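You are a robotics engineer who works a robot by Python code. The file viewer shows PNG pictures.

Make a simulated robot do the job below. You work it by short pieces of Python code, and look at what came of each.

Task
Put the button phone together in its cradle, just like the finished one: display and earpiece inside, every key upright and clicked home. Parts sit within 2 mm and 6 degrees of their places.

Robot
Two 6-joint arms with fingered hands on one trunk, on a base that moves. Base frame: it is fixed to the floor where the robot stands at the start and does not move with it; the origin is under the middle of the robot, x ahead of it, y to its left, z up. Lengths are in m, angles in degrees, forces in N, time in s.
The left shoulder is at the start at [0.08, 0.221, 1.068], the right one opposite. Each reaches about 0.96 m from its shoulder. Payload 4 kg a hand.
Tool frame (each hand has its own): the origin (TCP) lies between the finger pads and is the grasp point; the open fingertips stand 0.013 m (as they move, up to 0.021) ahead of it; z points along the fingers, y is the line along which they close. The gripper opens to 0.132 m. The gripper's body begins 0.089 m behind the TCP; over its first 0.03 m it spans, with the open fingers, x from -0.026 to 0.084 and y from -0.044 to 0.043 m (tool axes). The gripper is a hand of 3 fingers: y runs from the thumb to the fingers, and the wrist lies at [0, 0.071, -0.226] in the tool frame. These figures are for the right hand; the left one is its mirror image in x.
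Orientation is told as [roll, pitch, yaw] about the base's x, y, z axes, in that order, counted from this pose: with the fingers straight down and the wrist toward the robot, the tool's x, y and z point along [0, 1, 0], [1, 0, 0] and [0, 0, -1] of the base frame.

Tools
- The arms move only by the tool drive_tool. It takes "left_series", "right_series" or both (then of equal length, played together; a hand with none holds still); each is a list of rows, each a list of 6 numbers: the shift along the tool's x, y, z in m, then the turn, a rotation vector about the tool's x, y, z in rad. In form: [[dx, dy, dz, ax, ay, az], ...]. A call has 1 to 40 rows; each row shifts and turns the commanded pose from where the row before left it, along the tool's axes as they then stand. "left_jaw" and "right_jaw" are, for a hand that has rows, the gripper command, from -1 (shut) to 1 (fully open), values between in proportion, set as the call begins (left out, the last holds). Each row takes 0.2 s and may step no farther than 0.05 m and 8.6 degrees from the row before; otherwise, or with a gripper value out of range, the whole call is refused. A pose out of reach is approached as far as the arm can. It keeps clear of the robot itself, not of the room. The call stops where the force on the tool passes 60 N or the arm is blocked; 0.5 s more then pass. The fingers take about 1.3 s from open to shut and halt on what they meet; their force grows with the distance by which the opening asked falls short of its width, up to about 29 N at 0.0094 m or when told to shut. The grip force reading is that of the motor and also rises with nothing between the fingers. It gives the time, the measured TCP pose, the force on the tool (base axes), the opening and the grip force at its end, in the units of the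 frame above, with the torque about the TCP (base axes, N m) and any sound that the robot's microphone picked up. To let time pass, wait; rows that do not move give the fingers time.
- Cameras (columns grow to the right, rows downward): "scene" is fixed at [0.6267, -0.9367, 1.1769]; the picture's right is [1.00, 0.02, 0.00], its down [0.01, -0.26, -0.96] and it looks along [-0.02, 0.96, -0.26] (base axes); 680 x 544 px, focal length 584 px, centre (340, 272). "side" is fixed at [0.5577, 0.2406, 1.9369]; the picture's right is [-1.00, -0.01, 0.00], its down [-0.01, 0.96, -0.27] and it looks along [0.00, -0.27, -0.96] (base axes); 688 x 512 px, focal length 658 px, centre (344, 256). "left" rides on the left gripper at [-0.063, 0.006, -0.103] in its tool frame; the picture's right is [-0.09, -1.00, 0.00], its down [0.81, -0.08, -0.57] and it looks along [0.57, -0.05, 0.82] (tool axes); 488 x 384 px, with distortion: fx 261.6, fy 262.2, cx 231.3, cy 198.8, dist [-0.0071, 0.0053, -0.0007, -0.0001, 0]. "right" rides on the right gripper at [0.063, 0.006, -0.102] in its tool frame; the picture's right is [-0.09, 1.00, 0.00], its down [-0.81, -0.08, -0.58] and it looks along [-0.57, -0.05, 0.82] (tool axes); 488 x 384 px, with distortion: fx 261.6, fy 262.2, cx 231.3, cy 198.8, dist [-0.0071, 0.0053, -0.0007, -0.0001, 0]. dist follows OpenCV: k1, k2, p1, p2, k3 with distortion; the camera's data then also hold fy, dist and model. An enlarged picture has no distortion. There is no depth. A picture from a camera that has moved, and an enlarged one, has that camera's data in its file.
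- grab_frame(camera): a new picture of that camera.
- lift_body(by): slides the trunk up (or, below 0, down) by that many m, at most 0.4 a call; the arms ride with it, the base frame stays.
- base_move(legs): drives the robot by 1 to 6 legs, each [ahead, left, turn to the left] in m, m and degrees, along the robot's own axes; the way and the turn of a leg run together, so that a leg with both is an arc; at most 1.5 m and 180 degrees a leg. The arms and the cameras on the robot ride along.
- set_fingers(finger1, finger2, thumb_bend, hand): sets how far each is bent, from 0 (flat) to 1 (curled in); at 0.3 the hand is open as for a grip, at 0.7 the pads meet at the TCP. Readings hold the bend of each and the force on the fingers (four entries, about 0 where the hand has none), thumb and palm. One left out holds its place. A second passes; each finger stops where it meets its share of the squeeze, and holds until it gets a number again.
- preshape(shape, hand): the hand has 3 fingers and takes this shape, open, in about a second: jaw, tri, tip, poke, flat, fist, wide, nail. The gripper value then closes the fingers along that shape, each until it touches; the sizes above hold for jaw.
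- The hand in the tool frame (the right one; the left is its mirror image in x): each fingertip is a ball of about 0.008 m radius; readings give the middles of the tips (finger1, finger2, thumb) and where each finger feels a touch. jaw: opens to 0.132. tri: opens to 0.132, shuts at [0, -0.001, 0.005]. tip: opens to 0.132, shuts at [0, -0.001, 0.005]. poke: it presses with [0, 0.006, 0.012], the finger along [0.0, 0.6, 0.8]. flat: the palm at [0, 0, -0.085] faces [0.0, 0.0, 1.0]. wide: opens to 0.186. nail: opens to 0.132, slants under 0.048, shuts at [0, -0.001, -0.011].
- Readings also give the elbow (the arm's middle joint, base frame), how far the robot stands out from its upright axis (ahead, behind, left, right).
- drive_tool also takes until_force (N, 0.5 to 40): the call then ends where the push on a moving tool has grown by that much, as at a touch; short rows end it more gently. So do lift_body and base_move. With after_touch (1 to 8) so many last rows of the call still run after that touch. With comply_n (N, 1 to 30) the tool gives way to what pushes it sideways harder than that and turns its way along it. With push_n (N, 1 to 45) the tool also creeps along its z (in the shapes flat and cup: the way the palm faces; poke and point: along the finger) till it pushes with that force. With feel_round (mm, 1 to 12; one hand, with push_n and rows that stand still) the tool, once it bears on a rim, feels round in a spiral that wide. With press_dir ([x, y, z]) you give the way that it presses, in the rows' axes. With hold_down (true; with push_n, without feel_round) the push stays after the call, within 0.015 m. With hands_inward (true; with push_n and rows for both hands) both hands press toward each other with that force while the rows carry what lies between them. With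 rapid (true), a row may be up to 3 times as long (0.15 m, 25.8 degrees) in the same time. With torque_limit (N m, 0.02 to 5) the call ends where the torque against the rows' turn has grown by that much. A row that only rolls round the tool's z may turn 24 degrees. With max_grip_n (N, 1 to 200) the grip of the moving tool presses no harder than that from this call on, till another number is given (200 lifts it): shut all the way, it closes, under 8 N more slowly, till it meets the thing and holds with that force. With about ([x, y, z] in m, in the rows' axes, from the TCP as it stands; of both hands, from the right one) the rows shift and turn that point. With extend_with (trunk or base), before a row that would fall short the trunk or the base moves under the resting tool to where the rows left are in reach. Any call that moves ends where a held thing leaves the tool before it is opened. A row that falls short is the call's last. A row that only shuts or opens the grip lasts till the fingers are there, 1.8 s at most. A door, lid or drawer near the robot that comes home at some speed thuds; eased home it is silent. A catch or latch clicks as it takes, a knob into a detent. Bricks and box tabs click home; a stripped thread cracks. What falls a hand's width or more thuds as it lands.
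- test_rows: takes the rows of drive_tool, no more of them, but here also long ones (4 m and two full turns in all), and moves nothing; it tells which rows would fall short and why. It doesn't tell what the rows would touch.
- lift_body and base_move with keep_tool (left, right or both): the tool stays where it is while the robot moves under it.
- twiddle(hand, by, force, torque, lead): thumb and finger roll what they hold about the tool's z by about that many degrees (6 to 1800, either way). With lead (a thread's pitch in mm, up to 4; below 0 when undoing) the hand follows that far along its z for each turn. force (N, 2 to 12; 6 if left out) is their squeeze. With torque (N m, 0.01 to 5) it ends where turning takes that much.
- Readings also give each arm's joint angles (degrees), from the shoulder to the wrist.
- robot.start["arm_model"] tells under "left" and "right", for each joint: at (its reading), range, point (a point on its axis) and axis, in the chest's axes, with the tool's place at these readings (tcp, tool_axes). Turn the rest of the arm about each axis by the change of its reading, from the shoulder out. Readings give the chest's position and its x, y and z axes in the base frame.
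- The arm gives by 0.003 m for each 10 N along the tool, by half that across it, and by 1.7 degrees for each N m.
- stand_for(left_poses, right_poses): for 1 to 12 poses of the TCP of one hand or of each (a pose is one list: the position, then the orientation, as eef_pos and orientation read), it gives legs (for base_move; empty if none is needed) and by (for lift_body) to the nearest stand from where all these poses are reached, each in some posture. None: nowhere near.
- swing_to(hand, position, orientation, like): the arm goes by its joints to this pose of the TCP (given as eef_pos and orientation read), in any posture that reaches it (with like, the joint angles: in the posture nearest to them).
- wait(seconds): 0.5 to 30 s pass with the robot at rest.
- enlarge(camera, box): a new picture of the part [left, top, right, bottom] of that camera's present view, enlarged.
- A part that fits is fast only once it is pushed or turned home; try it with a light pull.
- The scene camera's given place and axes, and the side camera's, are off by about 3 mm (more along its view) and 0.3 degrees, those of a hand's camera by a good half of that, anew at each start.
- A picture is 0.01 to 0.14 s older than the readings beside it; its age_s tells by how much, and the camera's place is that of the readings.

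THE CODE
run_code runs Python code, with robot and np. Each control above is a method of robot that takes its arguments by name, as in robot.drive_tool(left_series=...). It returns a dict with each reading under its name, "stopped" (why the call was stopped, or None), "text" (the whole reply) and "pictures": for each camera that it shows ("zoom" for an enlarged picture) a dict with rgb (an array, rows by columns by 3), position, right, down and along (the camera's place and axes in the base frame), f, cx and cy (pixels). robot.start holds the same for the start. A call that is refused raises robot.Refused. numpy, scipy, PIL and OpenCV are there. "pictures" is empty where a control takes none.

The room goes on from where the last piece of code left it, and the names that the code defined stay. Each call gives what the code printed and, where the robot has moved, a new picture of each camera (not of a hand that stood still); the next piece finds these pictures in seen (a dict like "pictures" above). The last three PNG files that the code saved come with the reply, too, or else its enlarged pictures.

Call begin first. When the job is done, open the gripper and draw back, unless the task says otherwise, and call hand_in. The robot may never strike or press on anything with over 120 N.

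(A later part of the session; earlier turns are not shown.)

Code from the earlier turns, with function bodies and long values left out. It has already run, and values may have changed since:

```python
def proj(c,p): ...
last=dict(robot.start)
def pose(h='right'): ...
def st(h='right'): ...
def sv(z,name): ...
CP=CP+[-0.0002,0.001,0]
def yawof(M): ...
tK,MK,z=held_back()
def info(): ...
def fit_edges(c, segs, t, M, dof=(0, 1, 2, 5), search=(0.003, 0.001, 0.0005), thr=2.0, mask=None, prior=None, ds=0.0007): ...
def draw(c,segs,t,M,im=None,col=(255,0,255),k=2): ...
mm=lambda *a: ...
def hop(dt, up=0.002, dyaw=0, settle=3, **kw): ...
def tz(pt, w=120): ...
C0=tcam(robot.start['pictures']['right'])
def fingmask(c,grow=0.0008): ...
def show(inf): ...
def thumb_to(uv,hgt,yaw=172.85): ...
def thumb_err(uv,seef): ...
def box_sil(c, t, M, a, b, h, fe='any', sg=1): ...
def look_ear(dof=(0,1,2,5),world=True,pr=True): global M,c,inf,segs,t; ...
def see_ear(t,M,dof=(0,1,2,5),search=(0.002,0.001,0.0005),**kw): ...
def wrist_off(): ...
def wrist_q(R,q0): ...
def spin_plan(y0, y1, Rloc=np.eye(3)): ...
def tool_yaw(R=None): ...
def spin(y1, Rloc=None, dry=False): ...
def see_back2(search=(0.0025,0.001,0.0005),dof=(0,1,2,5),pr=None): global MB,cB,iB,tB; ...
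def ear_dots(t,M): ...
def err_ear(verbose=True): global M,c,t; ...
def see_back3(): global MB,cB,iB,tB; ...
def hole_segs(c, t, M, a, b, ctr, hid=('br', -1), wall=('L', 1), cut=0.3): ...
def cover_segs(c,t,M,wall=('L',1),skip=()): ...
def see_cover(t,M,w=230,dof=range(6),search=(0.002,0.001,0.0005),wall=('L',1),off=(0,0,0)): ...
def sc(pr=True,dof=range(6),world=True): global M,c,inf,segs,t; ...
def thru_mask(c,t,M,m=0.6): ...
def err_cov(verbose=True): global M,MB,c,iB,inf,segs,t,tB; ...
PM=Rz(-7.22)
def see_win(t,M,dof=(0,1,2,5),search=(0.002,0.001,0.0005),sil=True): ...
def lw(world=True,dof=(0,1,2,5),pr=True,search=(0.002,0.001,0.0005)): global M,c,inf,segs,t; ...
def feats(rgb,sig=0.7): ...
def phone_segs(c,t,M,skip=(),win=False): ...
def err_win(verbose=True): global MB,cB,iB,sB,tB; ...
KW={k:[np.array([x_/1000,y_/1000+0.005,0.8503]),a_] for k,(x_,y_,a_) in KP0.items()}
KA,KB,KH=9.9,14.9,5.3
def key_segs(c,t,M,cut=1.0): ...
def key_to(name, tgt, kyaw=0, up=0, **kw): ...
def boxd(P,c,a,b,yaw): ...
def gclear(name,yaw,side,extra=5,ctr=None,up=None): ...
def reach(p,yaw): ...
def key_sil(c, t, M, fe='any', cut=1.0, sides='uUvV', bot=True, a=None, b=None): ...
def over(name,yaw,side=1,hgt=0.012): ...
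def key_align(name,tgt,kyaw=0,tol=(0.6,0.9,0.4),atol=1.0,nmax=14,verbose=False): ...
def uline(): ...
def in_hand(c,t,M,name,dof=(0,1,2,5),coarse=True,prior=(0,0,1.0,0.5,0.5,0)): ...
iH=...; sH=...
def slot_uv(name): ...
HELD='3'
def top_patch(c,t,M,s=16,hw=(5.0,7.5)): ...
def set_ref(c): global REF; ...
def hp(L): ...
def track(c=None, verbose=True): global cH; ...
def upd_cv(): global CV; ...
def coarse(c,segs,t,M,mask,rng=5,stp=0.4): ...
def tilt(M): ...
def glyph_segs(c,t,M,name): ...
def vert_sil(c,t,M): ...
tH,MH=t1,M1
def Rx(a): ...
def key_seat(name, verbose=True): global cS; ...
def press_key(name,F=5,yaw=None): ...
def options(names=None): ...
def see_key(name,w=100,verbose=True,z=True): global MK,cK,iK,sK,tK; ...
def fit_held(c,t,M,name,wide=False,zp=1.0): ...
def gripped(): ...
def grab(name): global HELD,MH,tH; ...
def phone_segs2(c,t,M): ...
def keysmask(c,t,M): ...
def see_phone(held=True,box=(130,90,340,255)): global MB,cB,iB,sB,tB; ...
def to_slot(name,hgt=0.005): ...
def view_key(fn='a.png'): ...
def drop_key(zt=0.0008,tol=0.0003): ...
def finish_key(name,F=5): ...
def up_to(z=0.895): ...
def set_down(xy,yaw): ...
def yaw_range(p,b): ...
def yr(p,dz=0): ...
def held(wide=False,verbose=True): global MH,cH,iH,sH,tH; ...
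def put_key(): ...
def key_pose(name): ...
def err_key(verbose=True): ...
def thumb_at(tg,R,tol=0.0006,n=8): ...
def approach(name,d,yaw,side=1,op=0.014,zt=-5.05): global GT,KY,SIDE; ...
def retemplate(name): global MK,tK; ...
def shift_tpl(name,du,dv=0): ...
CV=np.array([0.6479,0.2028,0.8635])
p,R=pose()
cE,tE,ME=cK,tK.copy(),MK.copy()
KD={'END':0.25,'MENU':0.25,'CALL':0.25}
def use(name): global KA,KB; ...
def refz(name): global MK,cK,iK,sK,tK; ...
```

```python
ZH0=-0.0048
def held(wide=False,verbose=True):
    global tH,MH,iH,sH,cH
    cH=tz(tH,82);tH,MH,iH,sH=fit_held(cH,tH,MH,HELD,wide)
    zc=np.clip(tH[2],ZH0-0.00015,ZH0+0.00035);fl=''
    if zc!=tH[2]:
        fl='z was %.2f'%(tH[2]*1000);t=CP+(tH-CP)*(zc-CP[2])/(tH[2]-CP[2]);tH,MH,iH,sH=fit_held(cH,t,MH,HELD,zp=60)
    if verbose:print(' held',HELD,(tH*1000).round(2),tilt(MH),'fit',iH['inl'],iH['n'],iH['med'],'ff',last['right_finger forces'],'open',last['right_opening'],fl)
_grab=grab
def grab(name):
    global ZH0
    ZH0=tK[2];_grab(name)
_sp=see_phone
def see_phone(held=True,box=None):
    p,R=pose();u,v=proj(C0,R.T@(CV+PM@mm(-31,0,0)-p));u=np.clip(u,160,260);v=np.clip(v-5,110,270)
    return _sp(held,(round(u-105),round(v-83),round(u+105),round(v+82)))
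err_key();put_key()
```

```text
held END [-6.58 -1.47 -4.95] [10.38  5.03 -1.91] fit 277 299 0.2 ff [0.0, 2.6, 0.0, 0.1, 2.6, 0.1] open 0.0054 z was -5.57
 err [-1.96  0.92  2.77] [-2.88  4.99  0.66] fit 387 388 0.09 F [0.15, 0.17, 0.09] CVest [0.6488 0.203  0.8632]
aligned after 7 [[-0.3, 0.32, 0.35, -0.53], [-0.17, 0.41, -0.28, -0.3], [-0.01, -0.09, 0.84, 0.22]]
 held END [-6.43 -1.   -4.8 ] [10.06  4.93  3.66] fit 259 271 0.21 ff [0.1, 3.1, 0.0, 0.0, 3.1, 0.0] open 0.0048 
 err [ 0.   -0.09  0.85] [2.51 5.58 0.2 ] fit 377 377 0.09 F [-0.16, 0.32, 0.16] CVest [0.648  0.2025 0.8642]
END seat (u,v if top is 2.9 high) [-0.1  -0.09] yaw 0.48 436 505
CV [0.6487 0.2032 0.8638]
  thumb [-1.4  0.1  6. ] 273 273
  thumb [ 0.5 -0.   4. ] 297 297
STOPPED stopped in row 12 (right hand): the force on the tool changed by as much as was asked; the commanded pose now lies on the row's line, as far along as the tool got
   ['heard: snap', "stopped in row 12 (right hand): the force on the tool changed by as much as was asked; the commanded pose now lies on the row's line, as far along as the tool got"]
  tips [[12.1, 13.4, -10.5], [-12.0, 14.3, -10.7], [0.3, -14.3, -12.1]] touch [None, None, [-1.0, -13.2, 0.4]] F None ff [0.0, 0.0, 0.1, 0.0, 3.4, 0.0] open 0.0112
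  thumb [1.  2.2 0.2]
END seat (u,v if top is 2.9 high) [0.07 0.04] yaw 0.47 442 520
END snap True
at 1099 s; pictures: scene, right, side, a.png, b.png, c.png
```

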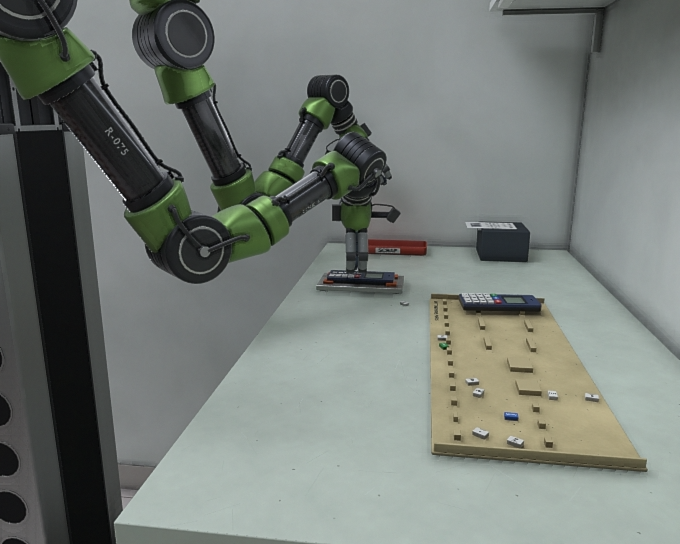

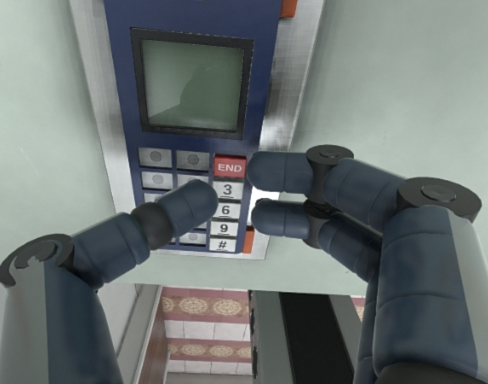

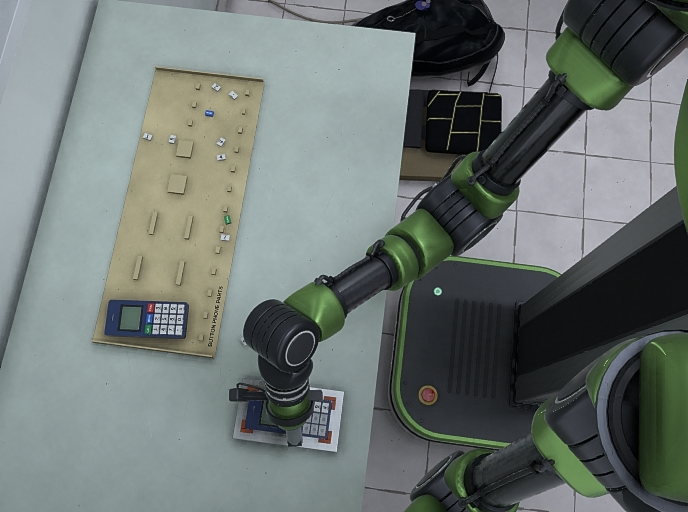

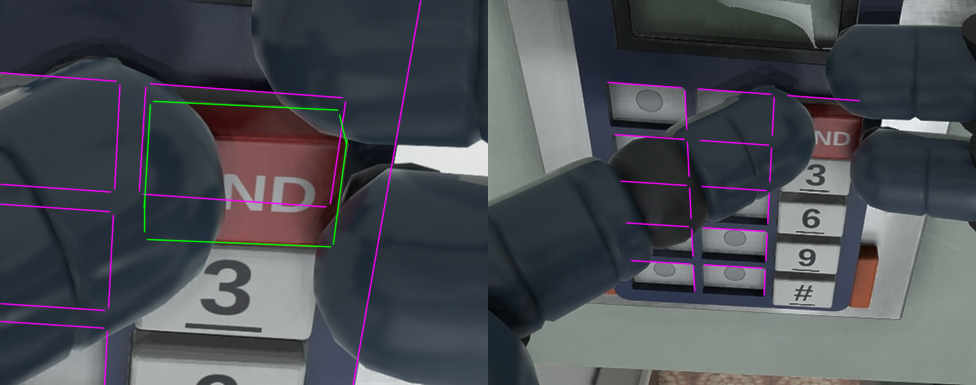

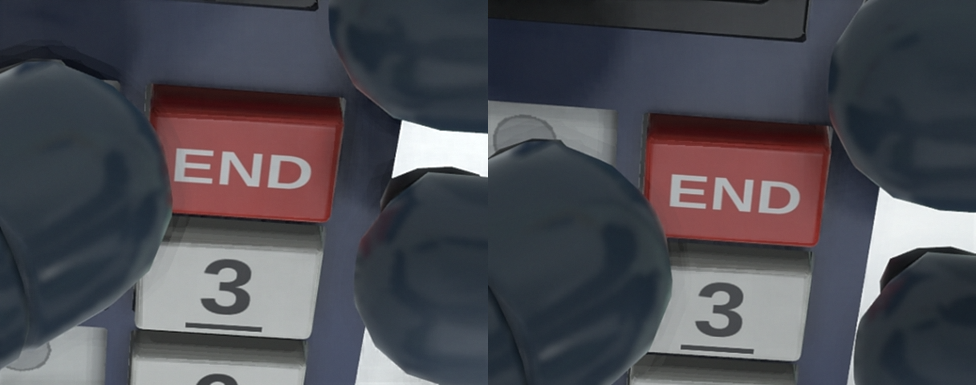

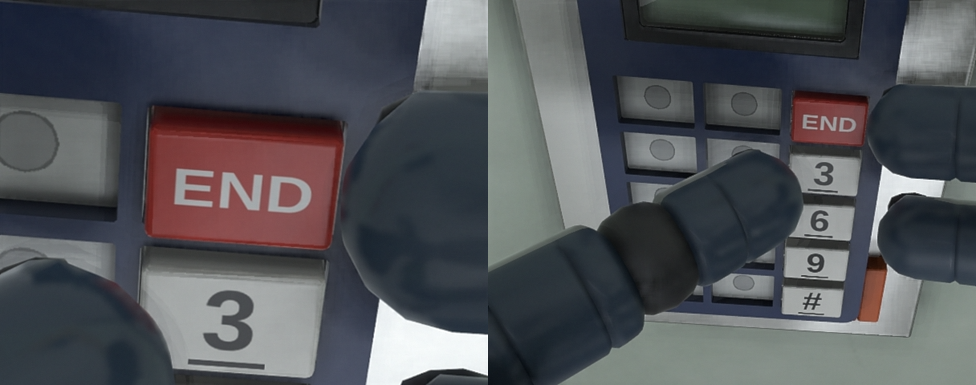

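```python
def do_key(name,yaw,side=1,flip=False,d=270):
    use(name)
    if not approach(name,d,yaw,side=side):return
    grab(name)
    if flip:up_to(0.90);spin(262.8+yawof(MH));held()
    to_slot(name);err_key();put_key()
do_key('0',296)
```

```text
0 aligned 10 [ 5.91 -1.58 -4.96] -10.14 inl 497 498 touch None F [-0.1, -0.26, -0.25]
  tips [[12.2, 12.0, -10.0], [-11.9, 7.8, -12.1], [0.5, -11.0, -11.6]] touch [[6.6, 6.2, -3.4], None, [5.1, -8.9, -2.9]] F [0.19, -0.02, 0.14] ff [2.9, 0.0, 0.1, 0.1, 3.1, 0.1] open 0.0056
 held 0 [ 5.76 -0.75 -4.97] [-14.17  -1.45   0.05] fit 388 389 0.09 ff [2.9, 0.0, 0.1, 0.1, 3.1, 0.1] open 0.0056 
 held 0 [ 5.84 -0.72 -5.11] [-14.22  -2.36   0.17] fit 385 389 0.1 ff [2.9, 0.0, 0.1, 0.0, 3.1, 0.0] open 0.0056 z was -5.17
 held 0 [ 5.85 -1.09 -4.61] [-13.93  -6.67  -3.3 ] fit 390 402 0.07 ff [2.2, 0.0, 0.0, 0.1, 2.1, 0.0] open 0.0037 z was -4.45
 err [-1.5   0.31  4.22] [-5.07 -5.4  -0.75] fit 467 474 0.07 F [-0.05, 0.26, 0.06] CVest [0.6473 0.2028 0.8626]
aligned after 1 [[-1.5, 0.28, 4.22, -0.75], [0.14, 0.07, -0.44, -0.35]]
 held 0 [ 5.81 -1.08 -4.54] [-13.84  -6.41  -3.39] fit 366 396 0.09 ff [2.1, 0.0, 0.0, 0.1, 2.1, 0.0] open 0.0037 z was -3.79
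 err [ 0.14  0.07 -0.44] [-5.05 -5.06 -0.35] fit 458 466 0.1 F [-0.41, 0.12, 0.12] CVest [0.6487 0.2028 0.8639]
0 seat (u,v if top is 2.9 high) [ 0.05 -0.04] yaw -0.56 378 378
CV [0.6481 0.2036 0.8637]
  thumb [1.6 0.2 5.3] 575 578
  thumb [ 0.1 -0.4  4. ] 615 617
STOPPED stopped in row 13 (right hand): the force on the tool changed by as much as was asked; the commanded pose now lies on the row's line, as far along as the tool got
   ['heard: snap', "stopped in row 13 (right hand): the force on the tool changed by as much as was asked; the commanded pose now lies on the row's line, as far along as the tool got"]
  tips [[12.3, 13.9, -10.3], [-12.3, 13.9, -10.8], [0.5, -15.0, -12.6]] touch [None, None, [-0.7, -12.5, -0.3]] F None ff [0.0, 0.1, 0.1, 0.0, 3.7, 0.0] open 0.0115
  thumb [-0.3 -0.2  0. ]
0 seat (u,v if top is 2.9 high) [-0.01  0.09] yaw -0.36 362 377
0 snap True
at 1143 s; pictures: scene, right, side, a.png, b.png, c.png
```

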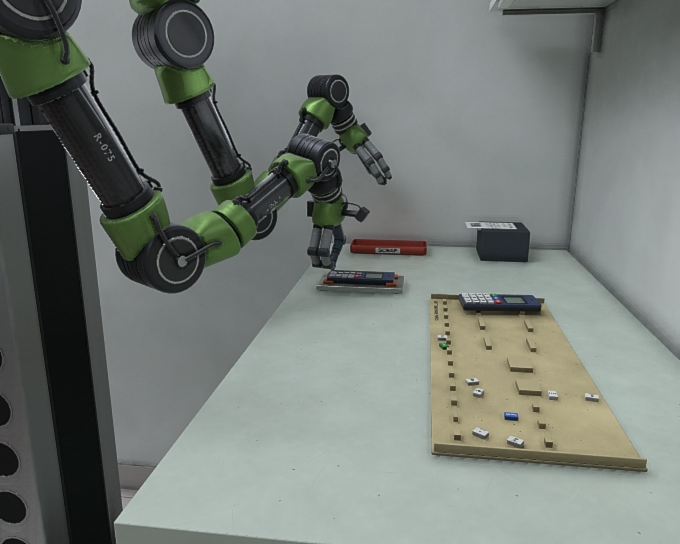

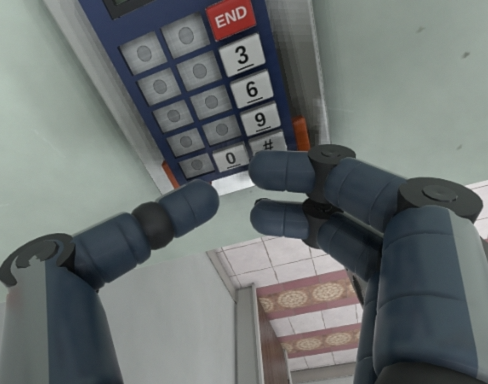

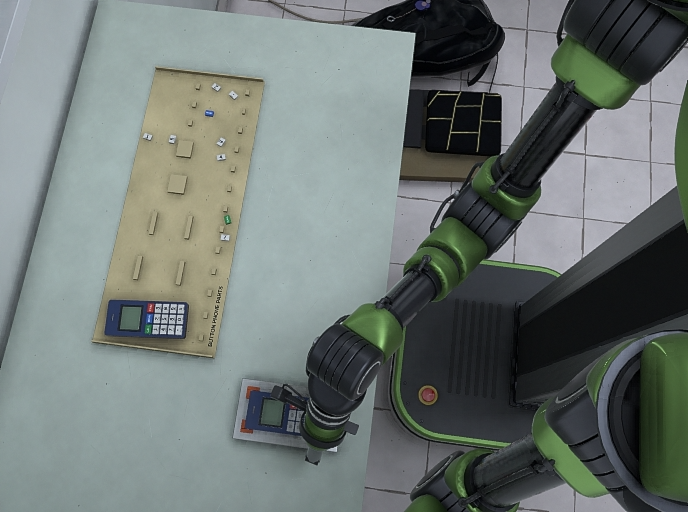

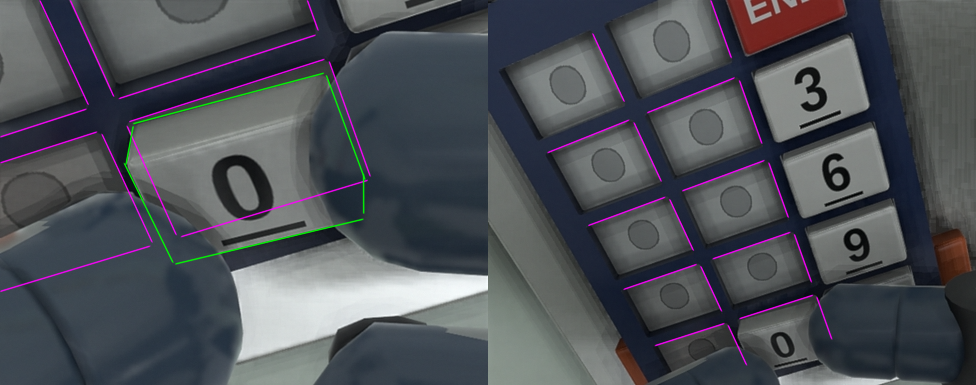

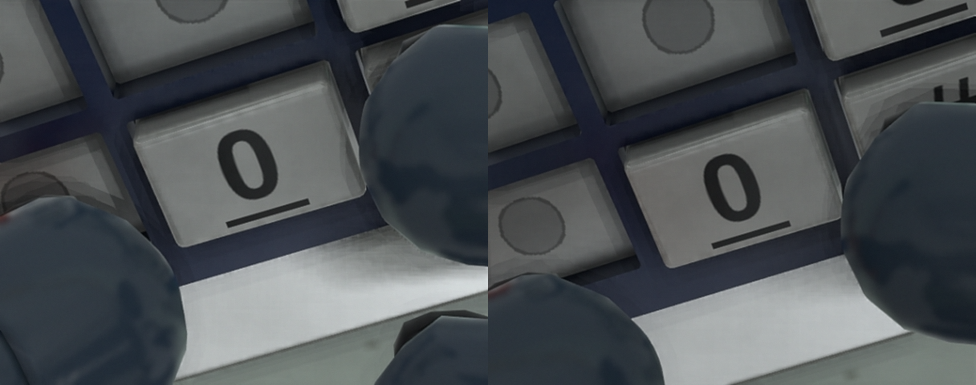

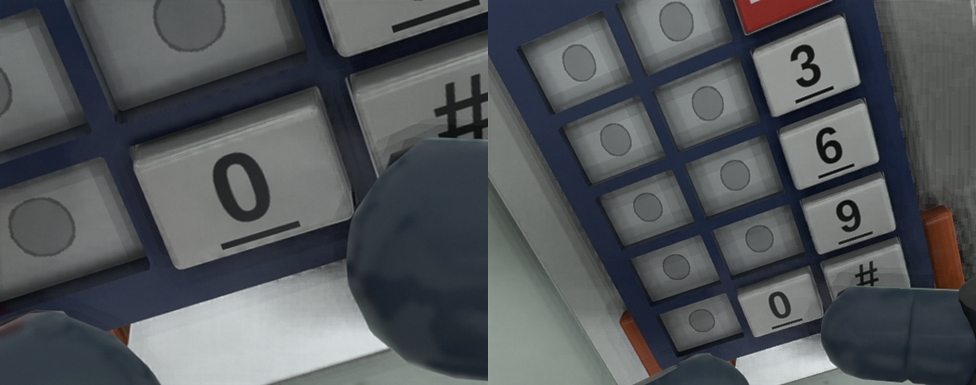

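```python
_dk=drop_key
def drop_key(zt=0.0008,tol=0.0003):
    e,ang=err_key(False)
    if e[2]>0.003:hop(-MB@(e-[0,0,0.0022]),up=0.0005,dyaw=-ang[2],settle=3)
    return _dk(zt,tol)
CV=np.array([0.6481,0.2029,0.8635]);print(KW['5'],gclear('5',KW['5'][1]+279,-1),reach(KW['5'][0],KW['5'][1]+279))
do_key('5',(KW['5'][1]+279)%360,side=-1)
```

```text
[array([ 0.873 , -0.2814,  0.8503]), -11.32793787434553] (np.float64(9.30131089775536), 'f', (848, -262)) A(-140,98,-95)B(39,-98,84)
glyph points 162 dz -0.74
5 aligned 1 [-6.57 -0.5  -5.16] 8.93 inl 482 489 touch None F [0.26, 0.1, -0.47]
  tips [[12.3, 8.2, -11.9], [-11.7, 11.3, -9.5], [0.5, -11.9, -12.1]] touch [None, [-6.5, 6.8, -2.8], [-5.5, -8.3, -3.0]] F [-0.29, 0.05, 0.34] ff [0.0, 2.3, 0.0, 0.1, 2.6, 0.0] open 0.0048
 held 5 [-6.22 -0.78 -4.84] [12.43  0.61 -1.08] fit 320 322 0.06 ff [0.0, 2.3, 0.0, 0.1, 2.6, 0.0] open 0.0048 
 held 5 [-6.15 -0.97 -4.81] [12.61  1.83 -1.78] fit 311 327 0.09 ff [0.0, 2.1, 0.1, 0.1, 2.2, 0.0] open 0.0046 z was -4.80
 held 5 [-5.98 -1.01 -4.82] [12.07  2.16 -2.05] fit 318 325 0.07 ff [0.0, 2.1, 0.0, 0.0, 2.1, 0.1] open 0.0046 
 err [1.64 1.77 2.43] [-2.47  1.67  0.69] fit 204 205 0.06 F [0.01, 0.83, 0.55] CVest [0.6493 0.2023 0.8639]
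aligned after 11 [[0.51, -0.07, 0.98, 0.14], [-0.39, -0.09, 0.92, 0.15], [-0.18, -0.12, 1.12, 0.2]]
 held 5 [-5.86 -1.38 -4.99] [11.78  3.24 -4.1 ] fit 210 210 0.06 ff [0.0, 2.4, 0.1, 0.1, 2.4, 0.1] open 0.0039 
 err [-0.25 -0.12  1.05] [-4.97  2.27  0.19] fit 253 256 0.1 F [0.16, -0.13, -0.11] CVest [0.6478 0.2036 0.8638]
5 seat (u,v if top is 2.9 high) [-0.2   0.26] yaw -0.55 378 379
CV [0.6487 0.2029 0.8638]
  thumb [0.6 0.5 5.3] 119 119
STOPPED stopped in row 14 (right hand): the force on the tool changed by as much as was asked; the commanded pose now lies on the row's line, as far along as the tool got
   ['heard: snap', "stopped in row 14 (right hand): the force on the tool changed by as much as was asked; the commanded pose now lies on the row's line, as far along as the tool got"]
  tips [[12.1, 14.0, -10.9], [-12.0, 14.2, -10.2], [0.4, -14.1, -12.5]] touch [None, None, [1.1, -11.5, -1.3]] F None ff [0.0, 0.1, 0.0, 0.0, 3.1, 0.1] open 0.0109
  thumb [-0.1  1.3  0.2]
5 seat (u,v if top is 2.9 high) [-0.01  0.06] yaw -0.47 409 416
5 snap True
at 1193 s; pictures: scene, right, side, a.png, b.png, c.png
```

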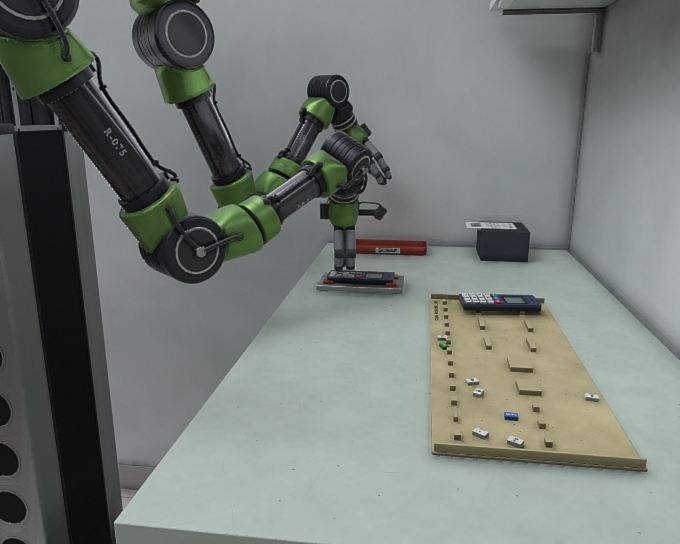

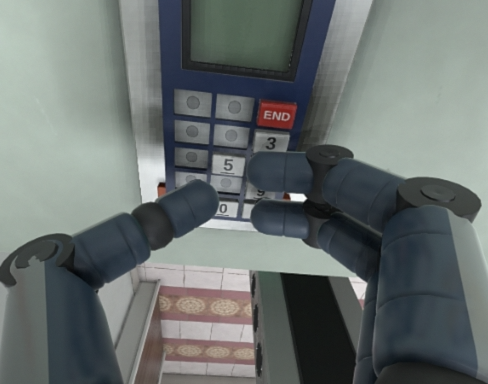

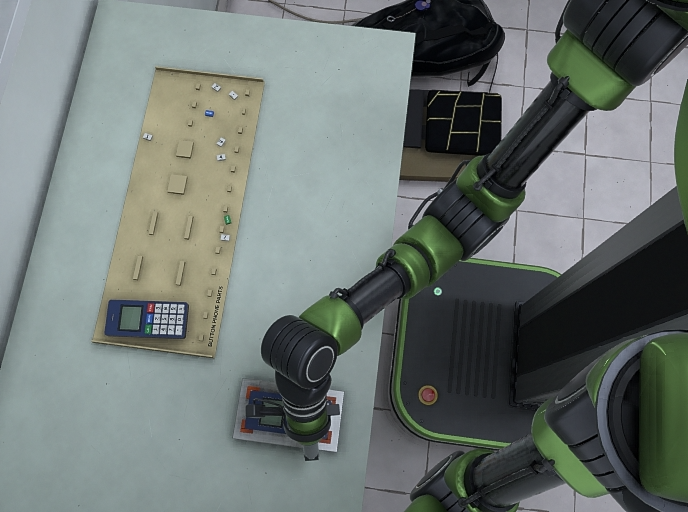

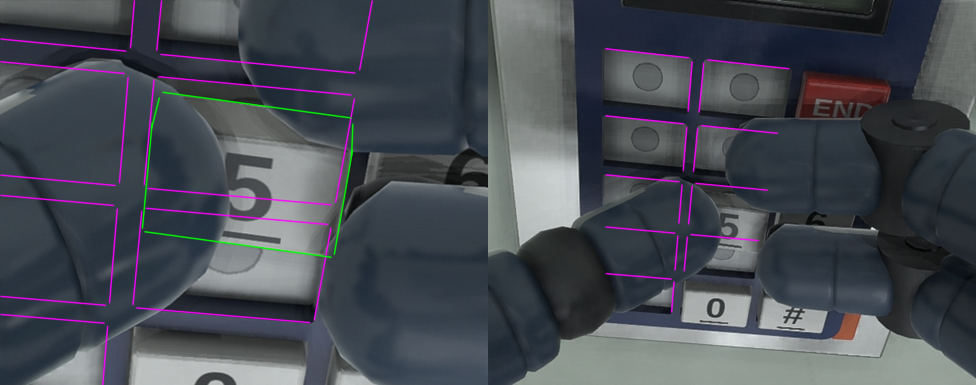

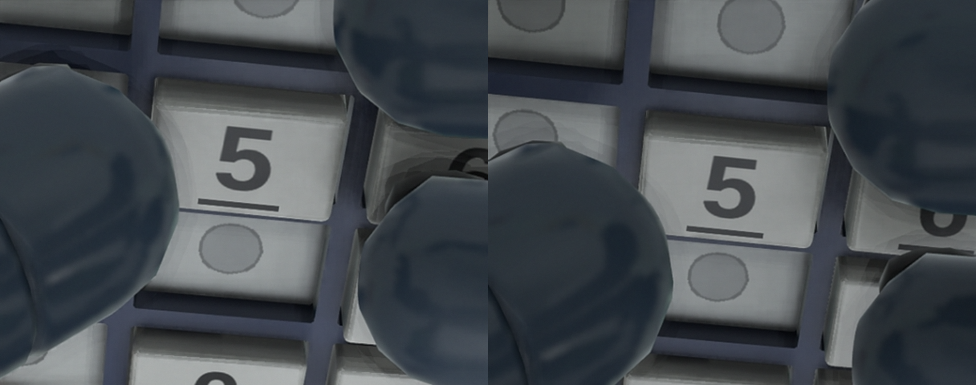

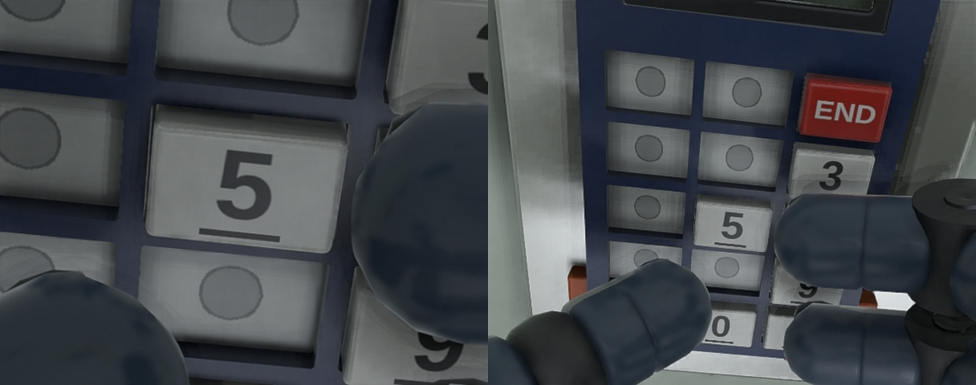

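```python
CV=np.array([0.6481,0.2029,0.8635]);use('8');options(['8','2','4','MENU','7','CALL','*','1'])
if approach('8',90,245,side=-1):
    grab('8');up_to();spin(130);held();set_down((0.727,0.085),122);shift_tpl('8',-0.13)
```

```text
1 [ 917. -285.] -112
     L263 1 148A 32.0 f | 153A 31.8 f | 158A 31.7 f
     L263 -1 163A 32.0 free | 158A 30.2 free
     S353 1 233B 28.4 free | 240B 30.0 free | 248B 32.2 free
     S353 -1 255B 46.6 f | 248B 45.0 f
MENU [ 808. -333.] 82
     S173 1 247B 18.5 f | 254B 17.3 f | 262B 16.2 f
     S173 -1 277B -0.5 free(837, -350) | 269B 1.4 free(837, -350) | 262B 3.4 free
     S353 1 67A 2.8 free | 74A 2.3 free | 82A 3.5 free
     S353 -1 97A 20.3 f | 89A 18.5 f | 82A 16.3 f
     L83 -1 182B 5.2 th | 177B 5.1 th
8 [ 783. -275.] 147
     S353 1 132A -5.3 free4 | 139A -5.9 free4 | 147A -6.1 free4
     S353 -1 162A 4.2 free | 154A 5.9 free | 147A 4.9 f
     L83 1 227B 1.2 free(754, -261) | 232B 2.2 free | 237B 3.1 free
     L83 -1 247B 9.8 th | 242B 9.8 f | 237B 8.9 f
4 [ 782. -245.] -79
     L263 1 186B -5.7 free(759, -223) | 191B -4.1 free(759, -223)
     L263 -1 201B -2.1 free8 | 196B -0.5 free8 | 191B 1.2 free8
     S173 1 86A 2.5 th | 93A 4.2 th | 101A 5.5 f
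     S173 -1 116A 0.6 th8 | 108A -0.2 free(759, -223) | 101A -3.3 free(759, -223)
     S353 1 266B -1.3 f8 | 273B 0.5 free(754, -261)
* [ 766. -370.] -133
     L263 1 127A 5.6 th | 132A 5.4 f | 137A 4.1 f
     L263 -1 147A -8.6 free(740, -375) | 142A -8.9 free(740, -375) | 137A -7.8 free(740, -375)
     S173 -1 62A 4.9 free
     S353 1 212B 0.4 free(740, -375) | 219B -3.0 free(740, -375) | 227B -6.3 free(740, -375)
     S353 -1 242B 4.6 f | 234B 2.7 f | 227B 1.1 f(740, -375)
2 [ 799. -386.] 53
     S173 1 218B 1.1 f(810, -413) | 225B 0.1 f(810, -413) | 233B -0.6 f(810, -413)
     S173 -1 248B -4.4 free(810, -413) | 240B -5.9 free(810, -413) | 233B -7.0 free(810, -413)
     S353 1 53A -0.6 free(832, -387)
     S353 -1 68A 4.0 free | 60A 5.1 free | 53A 6.9 free
     L83 1 133A 1.6 f* | 138A 1.9 f* | 143A 2.5 f
     L83 -1 153A 2.9 f | 148A 4.2 f | 143A 4.0 th
7 [766. -94.] 85
     S173 1 250B -3.9 f(773, -109) | 257B -4.9 f(773, -109) | 265B -6.4 f(773, -109)
     S173 -1 280B -1.0 th(777, -71) | 272B -1.5 th(777, -71) | 265B -1.0 th(777, -71)
     S353 -1 100A -1.1 f(777, -71) | 92A -3.4 f(777, -71)
     L83 1 165A 5.5 free | 170A 7.2 free | 175A 6.4 th
     L83 -1 185A -1.0 th(773, -109) | 180A -2.0 th(773, -109) | 175A -3.0 th(773, -109)
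CALL [ 764. -127.] 20
     L263 1 280B -5.5 f(768, -147) | 285B -4.1 f(768, -147)
     S173 1 200B -4.0 th(773, -109)
     S173 -1 215B -8.9 free(768, -147) | 207B -8.5 free(768, -147) | 200B -6.0 free(768, -147)
     L83 1 100A -4.8 th(768, -147) | 105A -5.9 free(773, -109) | 110A -7.1 free(773, -109)
     L83 -1 120A -6.9 th(768, -147) | 115A -5.4 th(768, -147) | 110A -3.9 th(768, -147)
glyph points 163 dz -1.37
8 aligned 1 [-7.06 -2.09 -5.16] -171.92 inl 477 481 touch None F [-0.22, 0.0, -0.24]
  tips [[11.6, 10.8, -11.3], [-11.9, 12.7, -11.3], [-0.1, -10.8, -13.2]] touch [None, [-7.0, 5.1, -2.9], [-4.4, -8.6, -3.4]] F [0.01, 0.11, 0.21] ff [0.0, 2.4, 0.0, 0.0, 2.6, 0.0] open 0.0062
 held 8 [-7.45 -1.16 -5.31] [-166.34    5.25    0.09] fit 301 309 0.12 ff [0.0, 2.4, 0.0, 0.0, 2.6, 0.0] open 0.0062 z was -5.74
 held 8 [-7.44 -1.17 -5.31] [-166.4     5.85    0.23] fit 296 310 0.13 ff [0.1, 2.3, 0.0, 0.0, 2.4, 0.1] open 0.0062 z was -5.80
j range [ -40. -111. -100.] [ 40. -76. 121.] z 0.892 0.899
 held 8 [-7.09 -1.27 -4.81] [-168.42    6.77    0.25] fit 266 284 0.17 ff [0.1, 2.8, 0.1, 0.0, 2.7, 0.0] open 0.004 z was -4.57
 held 8 [-7.04 -1.25 -4.96] [-168.29    7.01   -0.61] fit 285 286 0.07 ff [0.1, 2.6, 0.0, 0.0, 2.8, 0.0] open 0.004 
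STOPPED stopped in row 8 (right hand): the force on the tool changed by as much as was asked; the commanded pose now lies on the row's line, as far along as the tool got
  key top z 0.8462
 held 8 [-7.19 -1.21 -4.81] [-168.4     5.84   -0.4 ] fit 290 290 0.07 ff [0.1, 3.0, 0.0, 0.1, 2.9, 0.0] open 0.0041 z was -4.81
8 tool [-7.35 -1.26  7.59] yaw -168.72 {'n': 518, 'N': 518, 'med': 0.1, 'inl': 518, 'per': {0: (-0.02, 61), 1: (-0.01, 61), 2: (0.04, 34), 3: (0.01, 36)}, 'dz': 0.17}
8 [array([0.7262, 0.0856, 0.8457]), 20.816949007110367]
at 1231 s; pictures: scene, right, side, a.png, b.png, c.png
```

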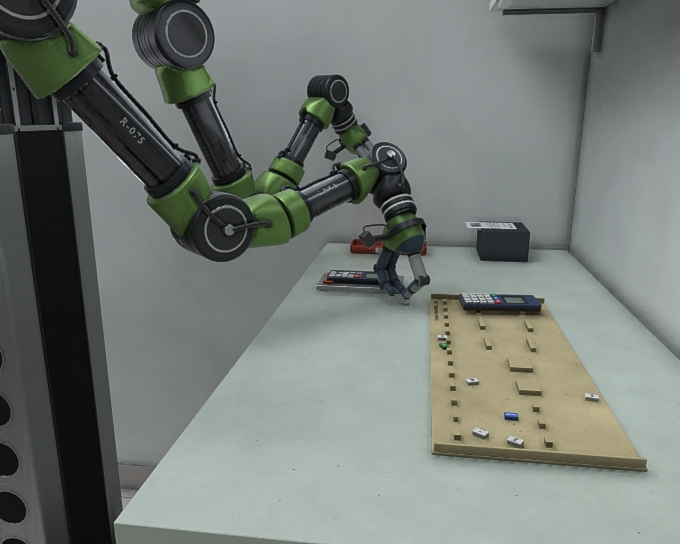

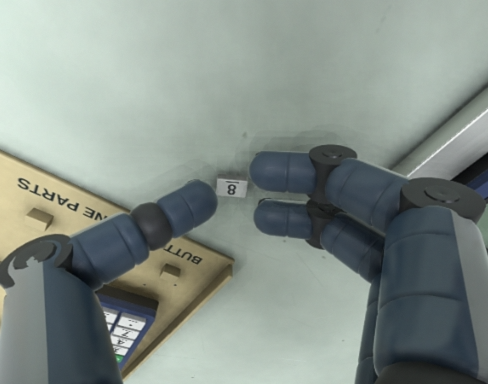

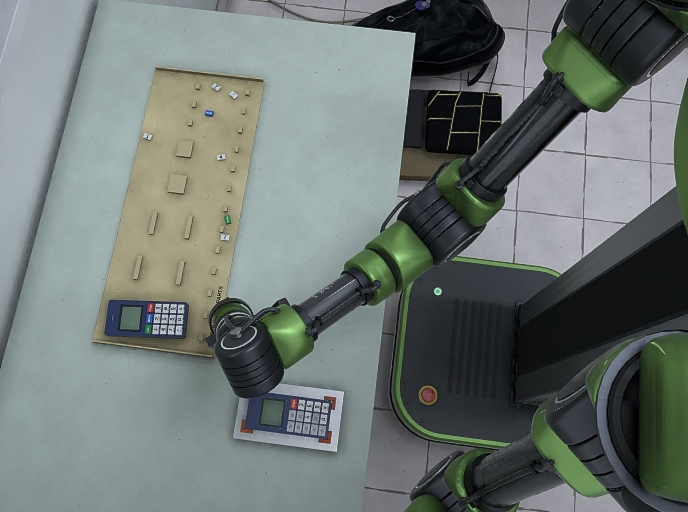

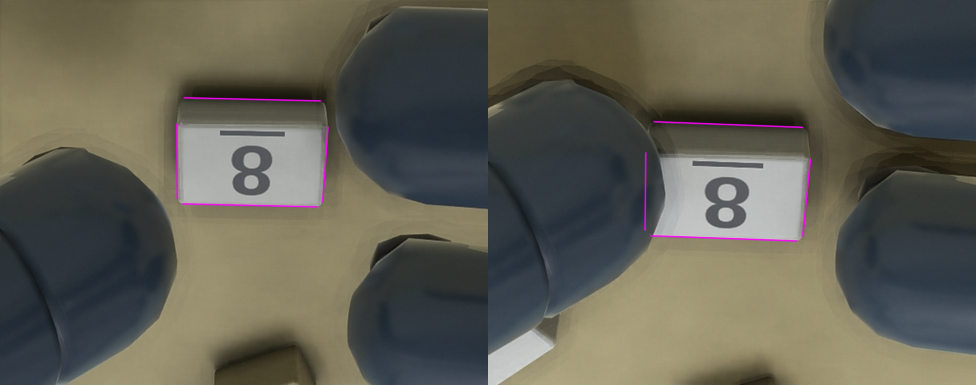

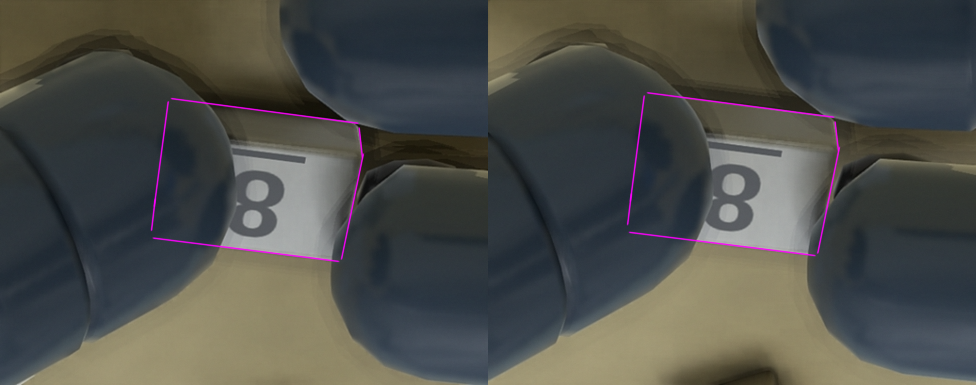

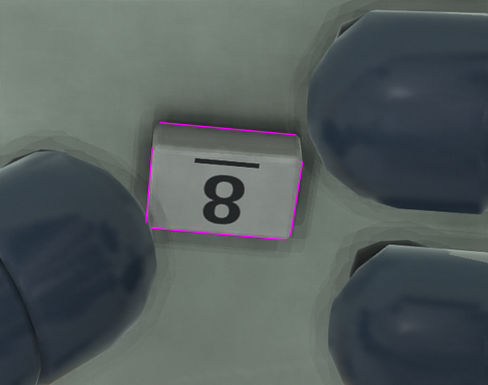

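```python
use('2');print(yr((0.725,0.025)),yr((0.715,-0.03)))
if approach('2',90,149,side=-1):
    grab('2');set_down((0.725,0.025),122);shift_tpl('2',-0.13)
```

```text
[(118, 196), (216, 294)] [(116, 191), (211, 286)]
glyph points 145 dz -0.13
2 aligned 6 [-6.66 -1.61 -4.9 ] -173.86 inl 448 448 touch None F [0.02, -0.37, 0.47]
  tips [[12.6, 7.5, -11.7], [-11.7, 11.3, -11.3], [0.5, -11.5, -11.6]] touch [None, [-7.1, 7.5, -2.7], [-5.1, -8.4, -3.3]] F [0.17, 0.07, 0.42] ff [0.0, 2.5, 0.0, 0.0, 3.0, 0.1] open 0.0051
 held 2 [-6.89 -0.37 -4.6 ] [-169.36    2.21    1.18] fit 307 319 0.11 ff [0.0, 2.5, 0.0, 0.0, 3.0, 0.1] open 0.0051 
 held 2 [-6.75 -0.3  -4.67] [-169.35    3.51    2.25] fit 314 324 0.12 ff [0.1, 2.3, 0.0, 0.0, 2.2, 0.0] open 0.005 
 held 2 [-6.77 -0.49 -4.79] [-170.      3.84    1.13] fit 309 317 0.16 ff [0.0, 2.7, 0.1, 0.0, 2.7, 0.0] open 0.005 
STOPPED stopped in row 5 (right hand): the force on the tool changed by as much as was asked; the commanded pose now lies on the row's line, as far along as the tool got
  key top z 0.8456
 held 2 [-6.96 -0.53 -4.55] [-169.95    3.45    0.66] fit 311 317 0.15 ff [0.1, 3.0, 0.0, 0.1, 3.0, 0.0] open 0.005 z was -4.50
2 tool [-7.05 -0.86  7.26] yaw -170.23 {'n': 473, 'N': 473, 'med': 0.1, 'inl': 473, 'per': {0: (-0.01, 58), 1: (-0.03, 61), 2: (0.04, 28), 3: (0.01, 36)}, 'dz': 0.31}
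2 [array([0.7256, 0.025 , 0.8457]), 22.529874153397298]
at 1263 s; pictures: scene, right, side, a.png, b.png, c.png
```

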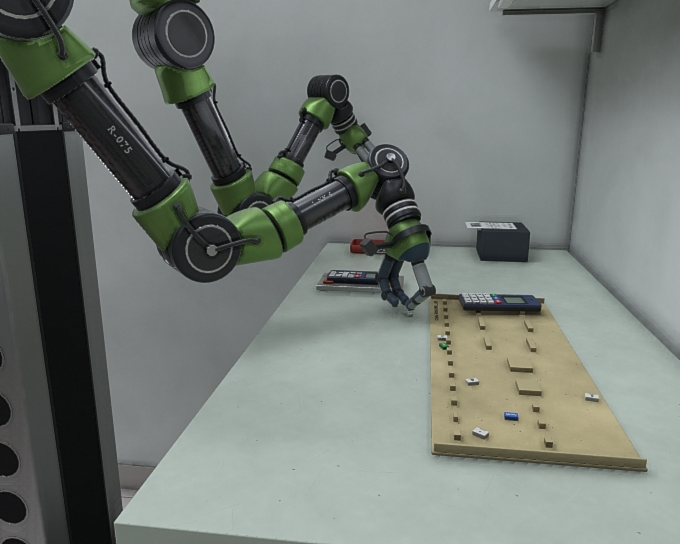

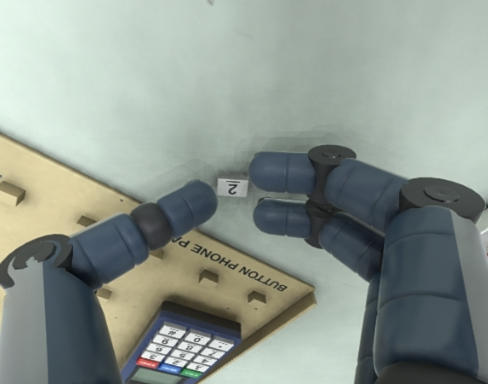

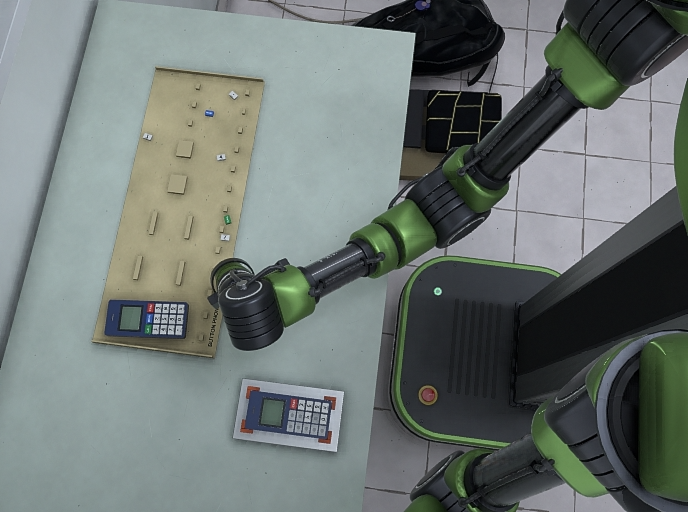

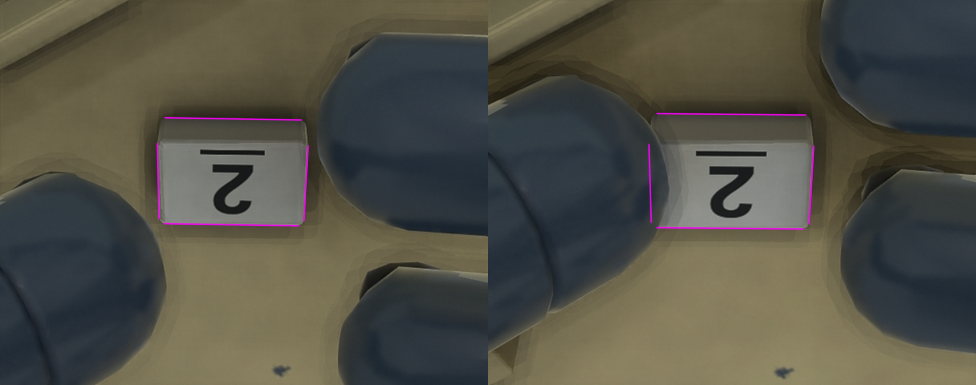

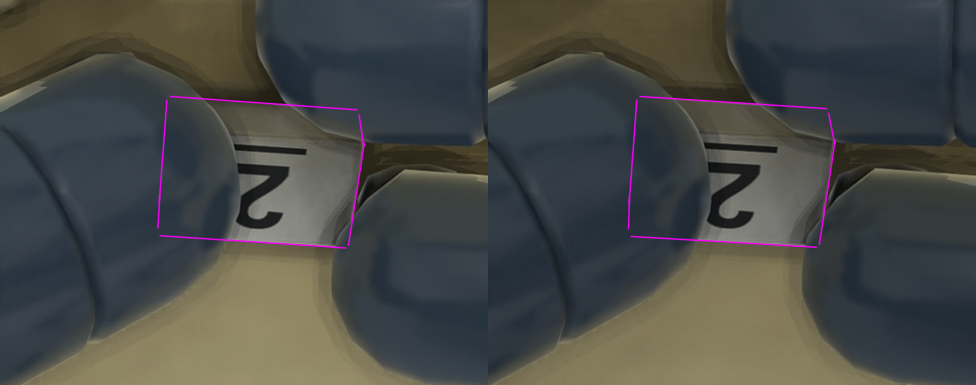

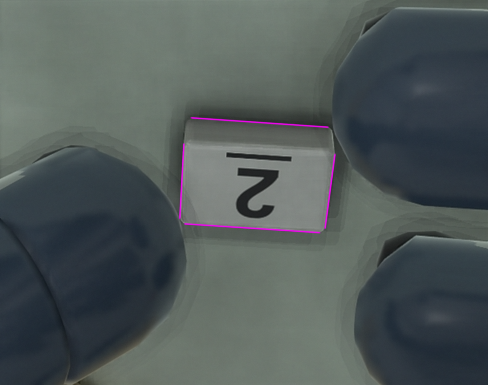

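```python
up_to(0.90);spin(270)
do_key('8',KW['8'][1]+260)
```

```text
j range [ -40. -111.  -95.] [ 41. -76. 121.] z 0.892 0.9
8 aligned 3 [ 6.06 -0.81 -5.02] -9.84 inl 480 480 touch None F [-0.09, 0.07, -0.26]
  tips [[12.0, 10.4, -10.5], [-11.7, 9.4, -12.2], [-0.3, -11.7, -14.1]] touch [[7.8, 6.6, -3.1], None, [5.2, -9.4, -3.2]] F [-0.26, 0.08, 0.49] ff [2.2, 0.0, 0.0, 0.0, 2.8, 0.0] open 0.0061
 held 8 [ 5.66 -0.74 -4.83] [-8.69 -0.36 -0.37] fit 419 425 0.06 ff [2.2, 0.0, 0.0, 0.0, 2.8, 0.0] open 0.0061 
 held 8 [ 5.77 -0.89 -4.95] [-8.85 -2.01 -1.25] fit 405 410 0.07 ff [2.2, 0.0, 0.0, 0.1, 2.1, 0.0] open 0.006 
 held 8 [ 5.83 -0.92 -4.97] [-8.65 -2.13 -1.53] fit 405 409 0.08 ff [2.1, 0.0, 0.0, 0.1, 2.1, 0.1] open 0.0057 
 err [0.12 0.68 5.45] [-1.72 -1.78 -0.23] fit 566 579 0.15 F [0.5, 0.17, -0.16] CVest [0.6471 0.2025 0.8627]
aligned after 1 [[0.2, 0.23, 2.23, -0.27], [0.12, -0.07, -0.06, 0.29]]
 held 8 [ 5.64 -0.94 -4.66] [-8.67 -1.63 -1.06] fit 395 407 0.11 ff [2.1, 0.1, 0.0, 0.0, 2.1, 0.0] open 0.0057 z was -4.29
 err [ 0.12 -0.07 -0.06] [-1.26 -1.26  0.29] fit 533 548 0.16 F [0.03, -0.01, -0.06] CVest [0.6478 0.202  0.8627]
8 seat (u,v if top is 2.9 high) [0.24 0.  ] yaw -0.29 399 399
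CV [0.6478 0.2032 0.8642]
  thumb [0.1 0.4 5.5] 618 622
STOPPED stopped in row 13 (right hand): the force on the tool changed by as much as was asked; the commanded pose now lies on the row's line, as far along as the tool got
   ['heard: snap', "stopped in row 13 (right hand): the force on the tool changed by as much as was asked; the commanded pose now lies on the row's line, as far along as the tool got"]
  tips [[12.7, 14.1, -10.3], [-12.4, 12.6, -10.6], [-0.4, -15.0, -12.3]] touch [None, None, [0.8, -13.0, -0.7]] F None ff [0.0, 0.0, 0.0, 0.0, 3.1, 0.0] open 0.0111
  thumb [-1.3  0.   0.1]
8 seat (u,v if top is 2.9 high) [-0.03  0.05] yaw -0.36 404 404
8 snap True
at 1307 s; pictures: scene, right, side, a.png, b.png, c.png
```

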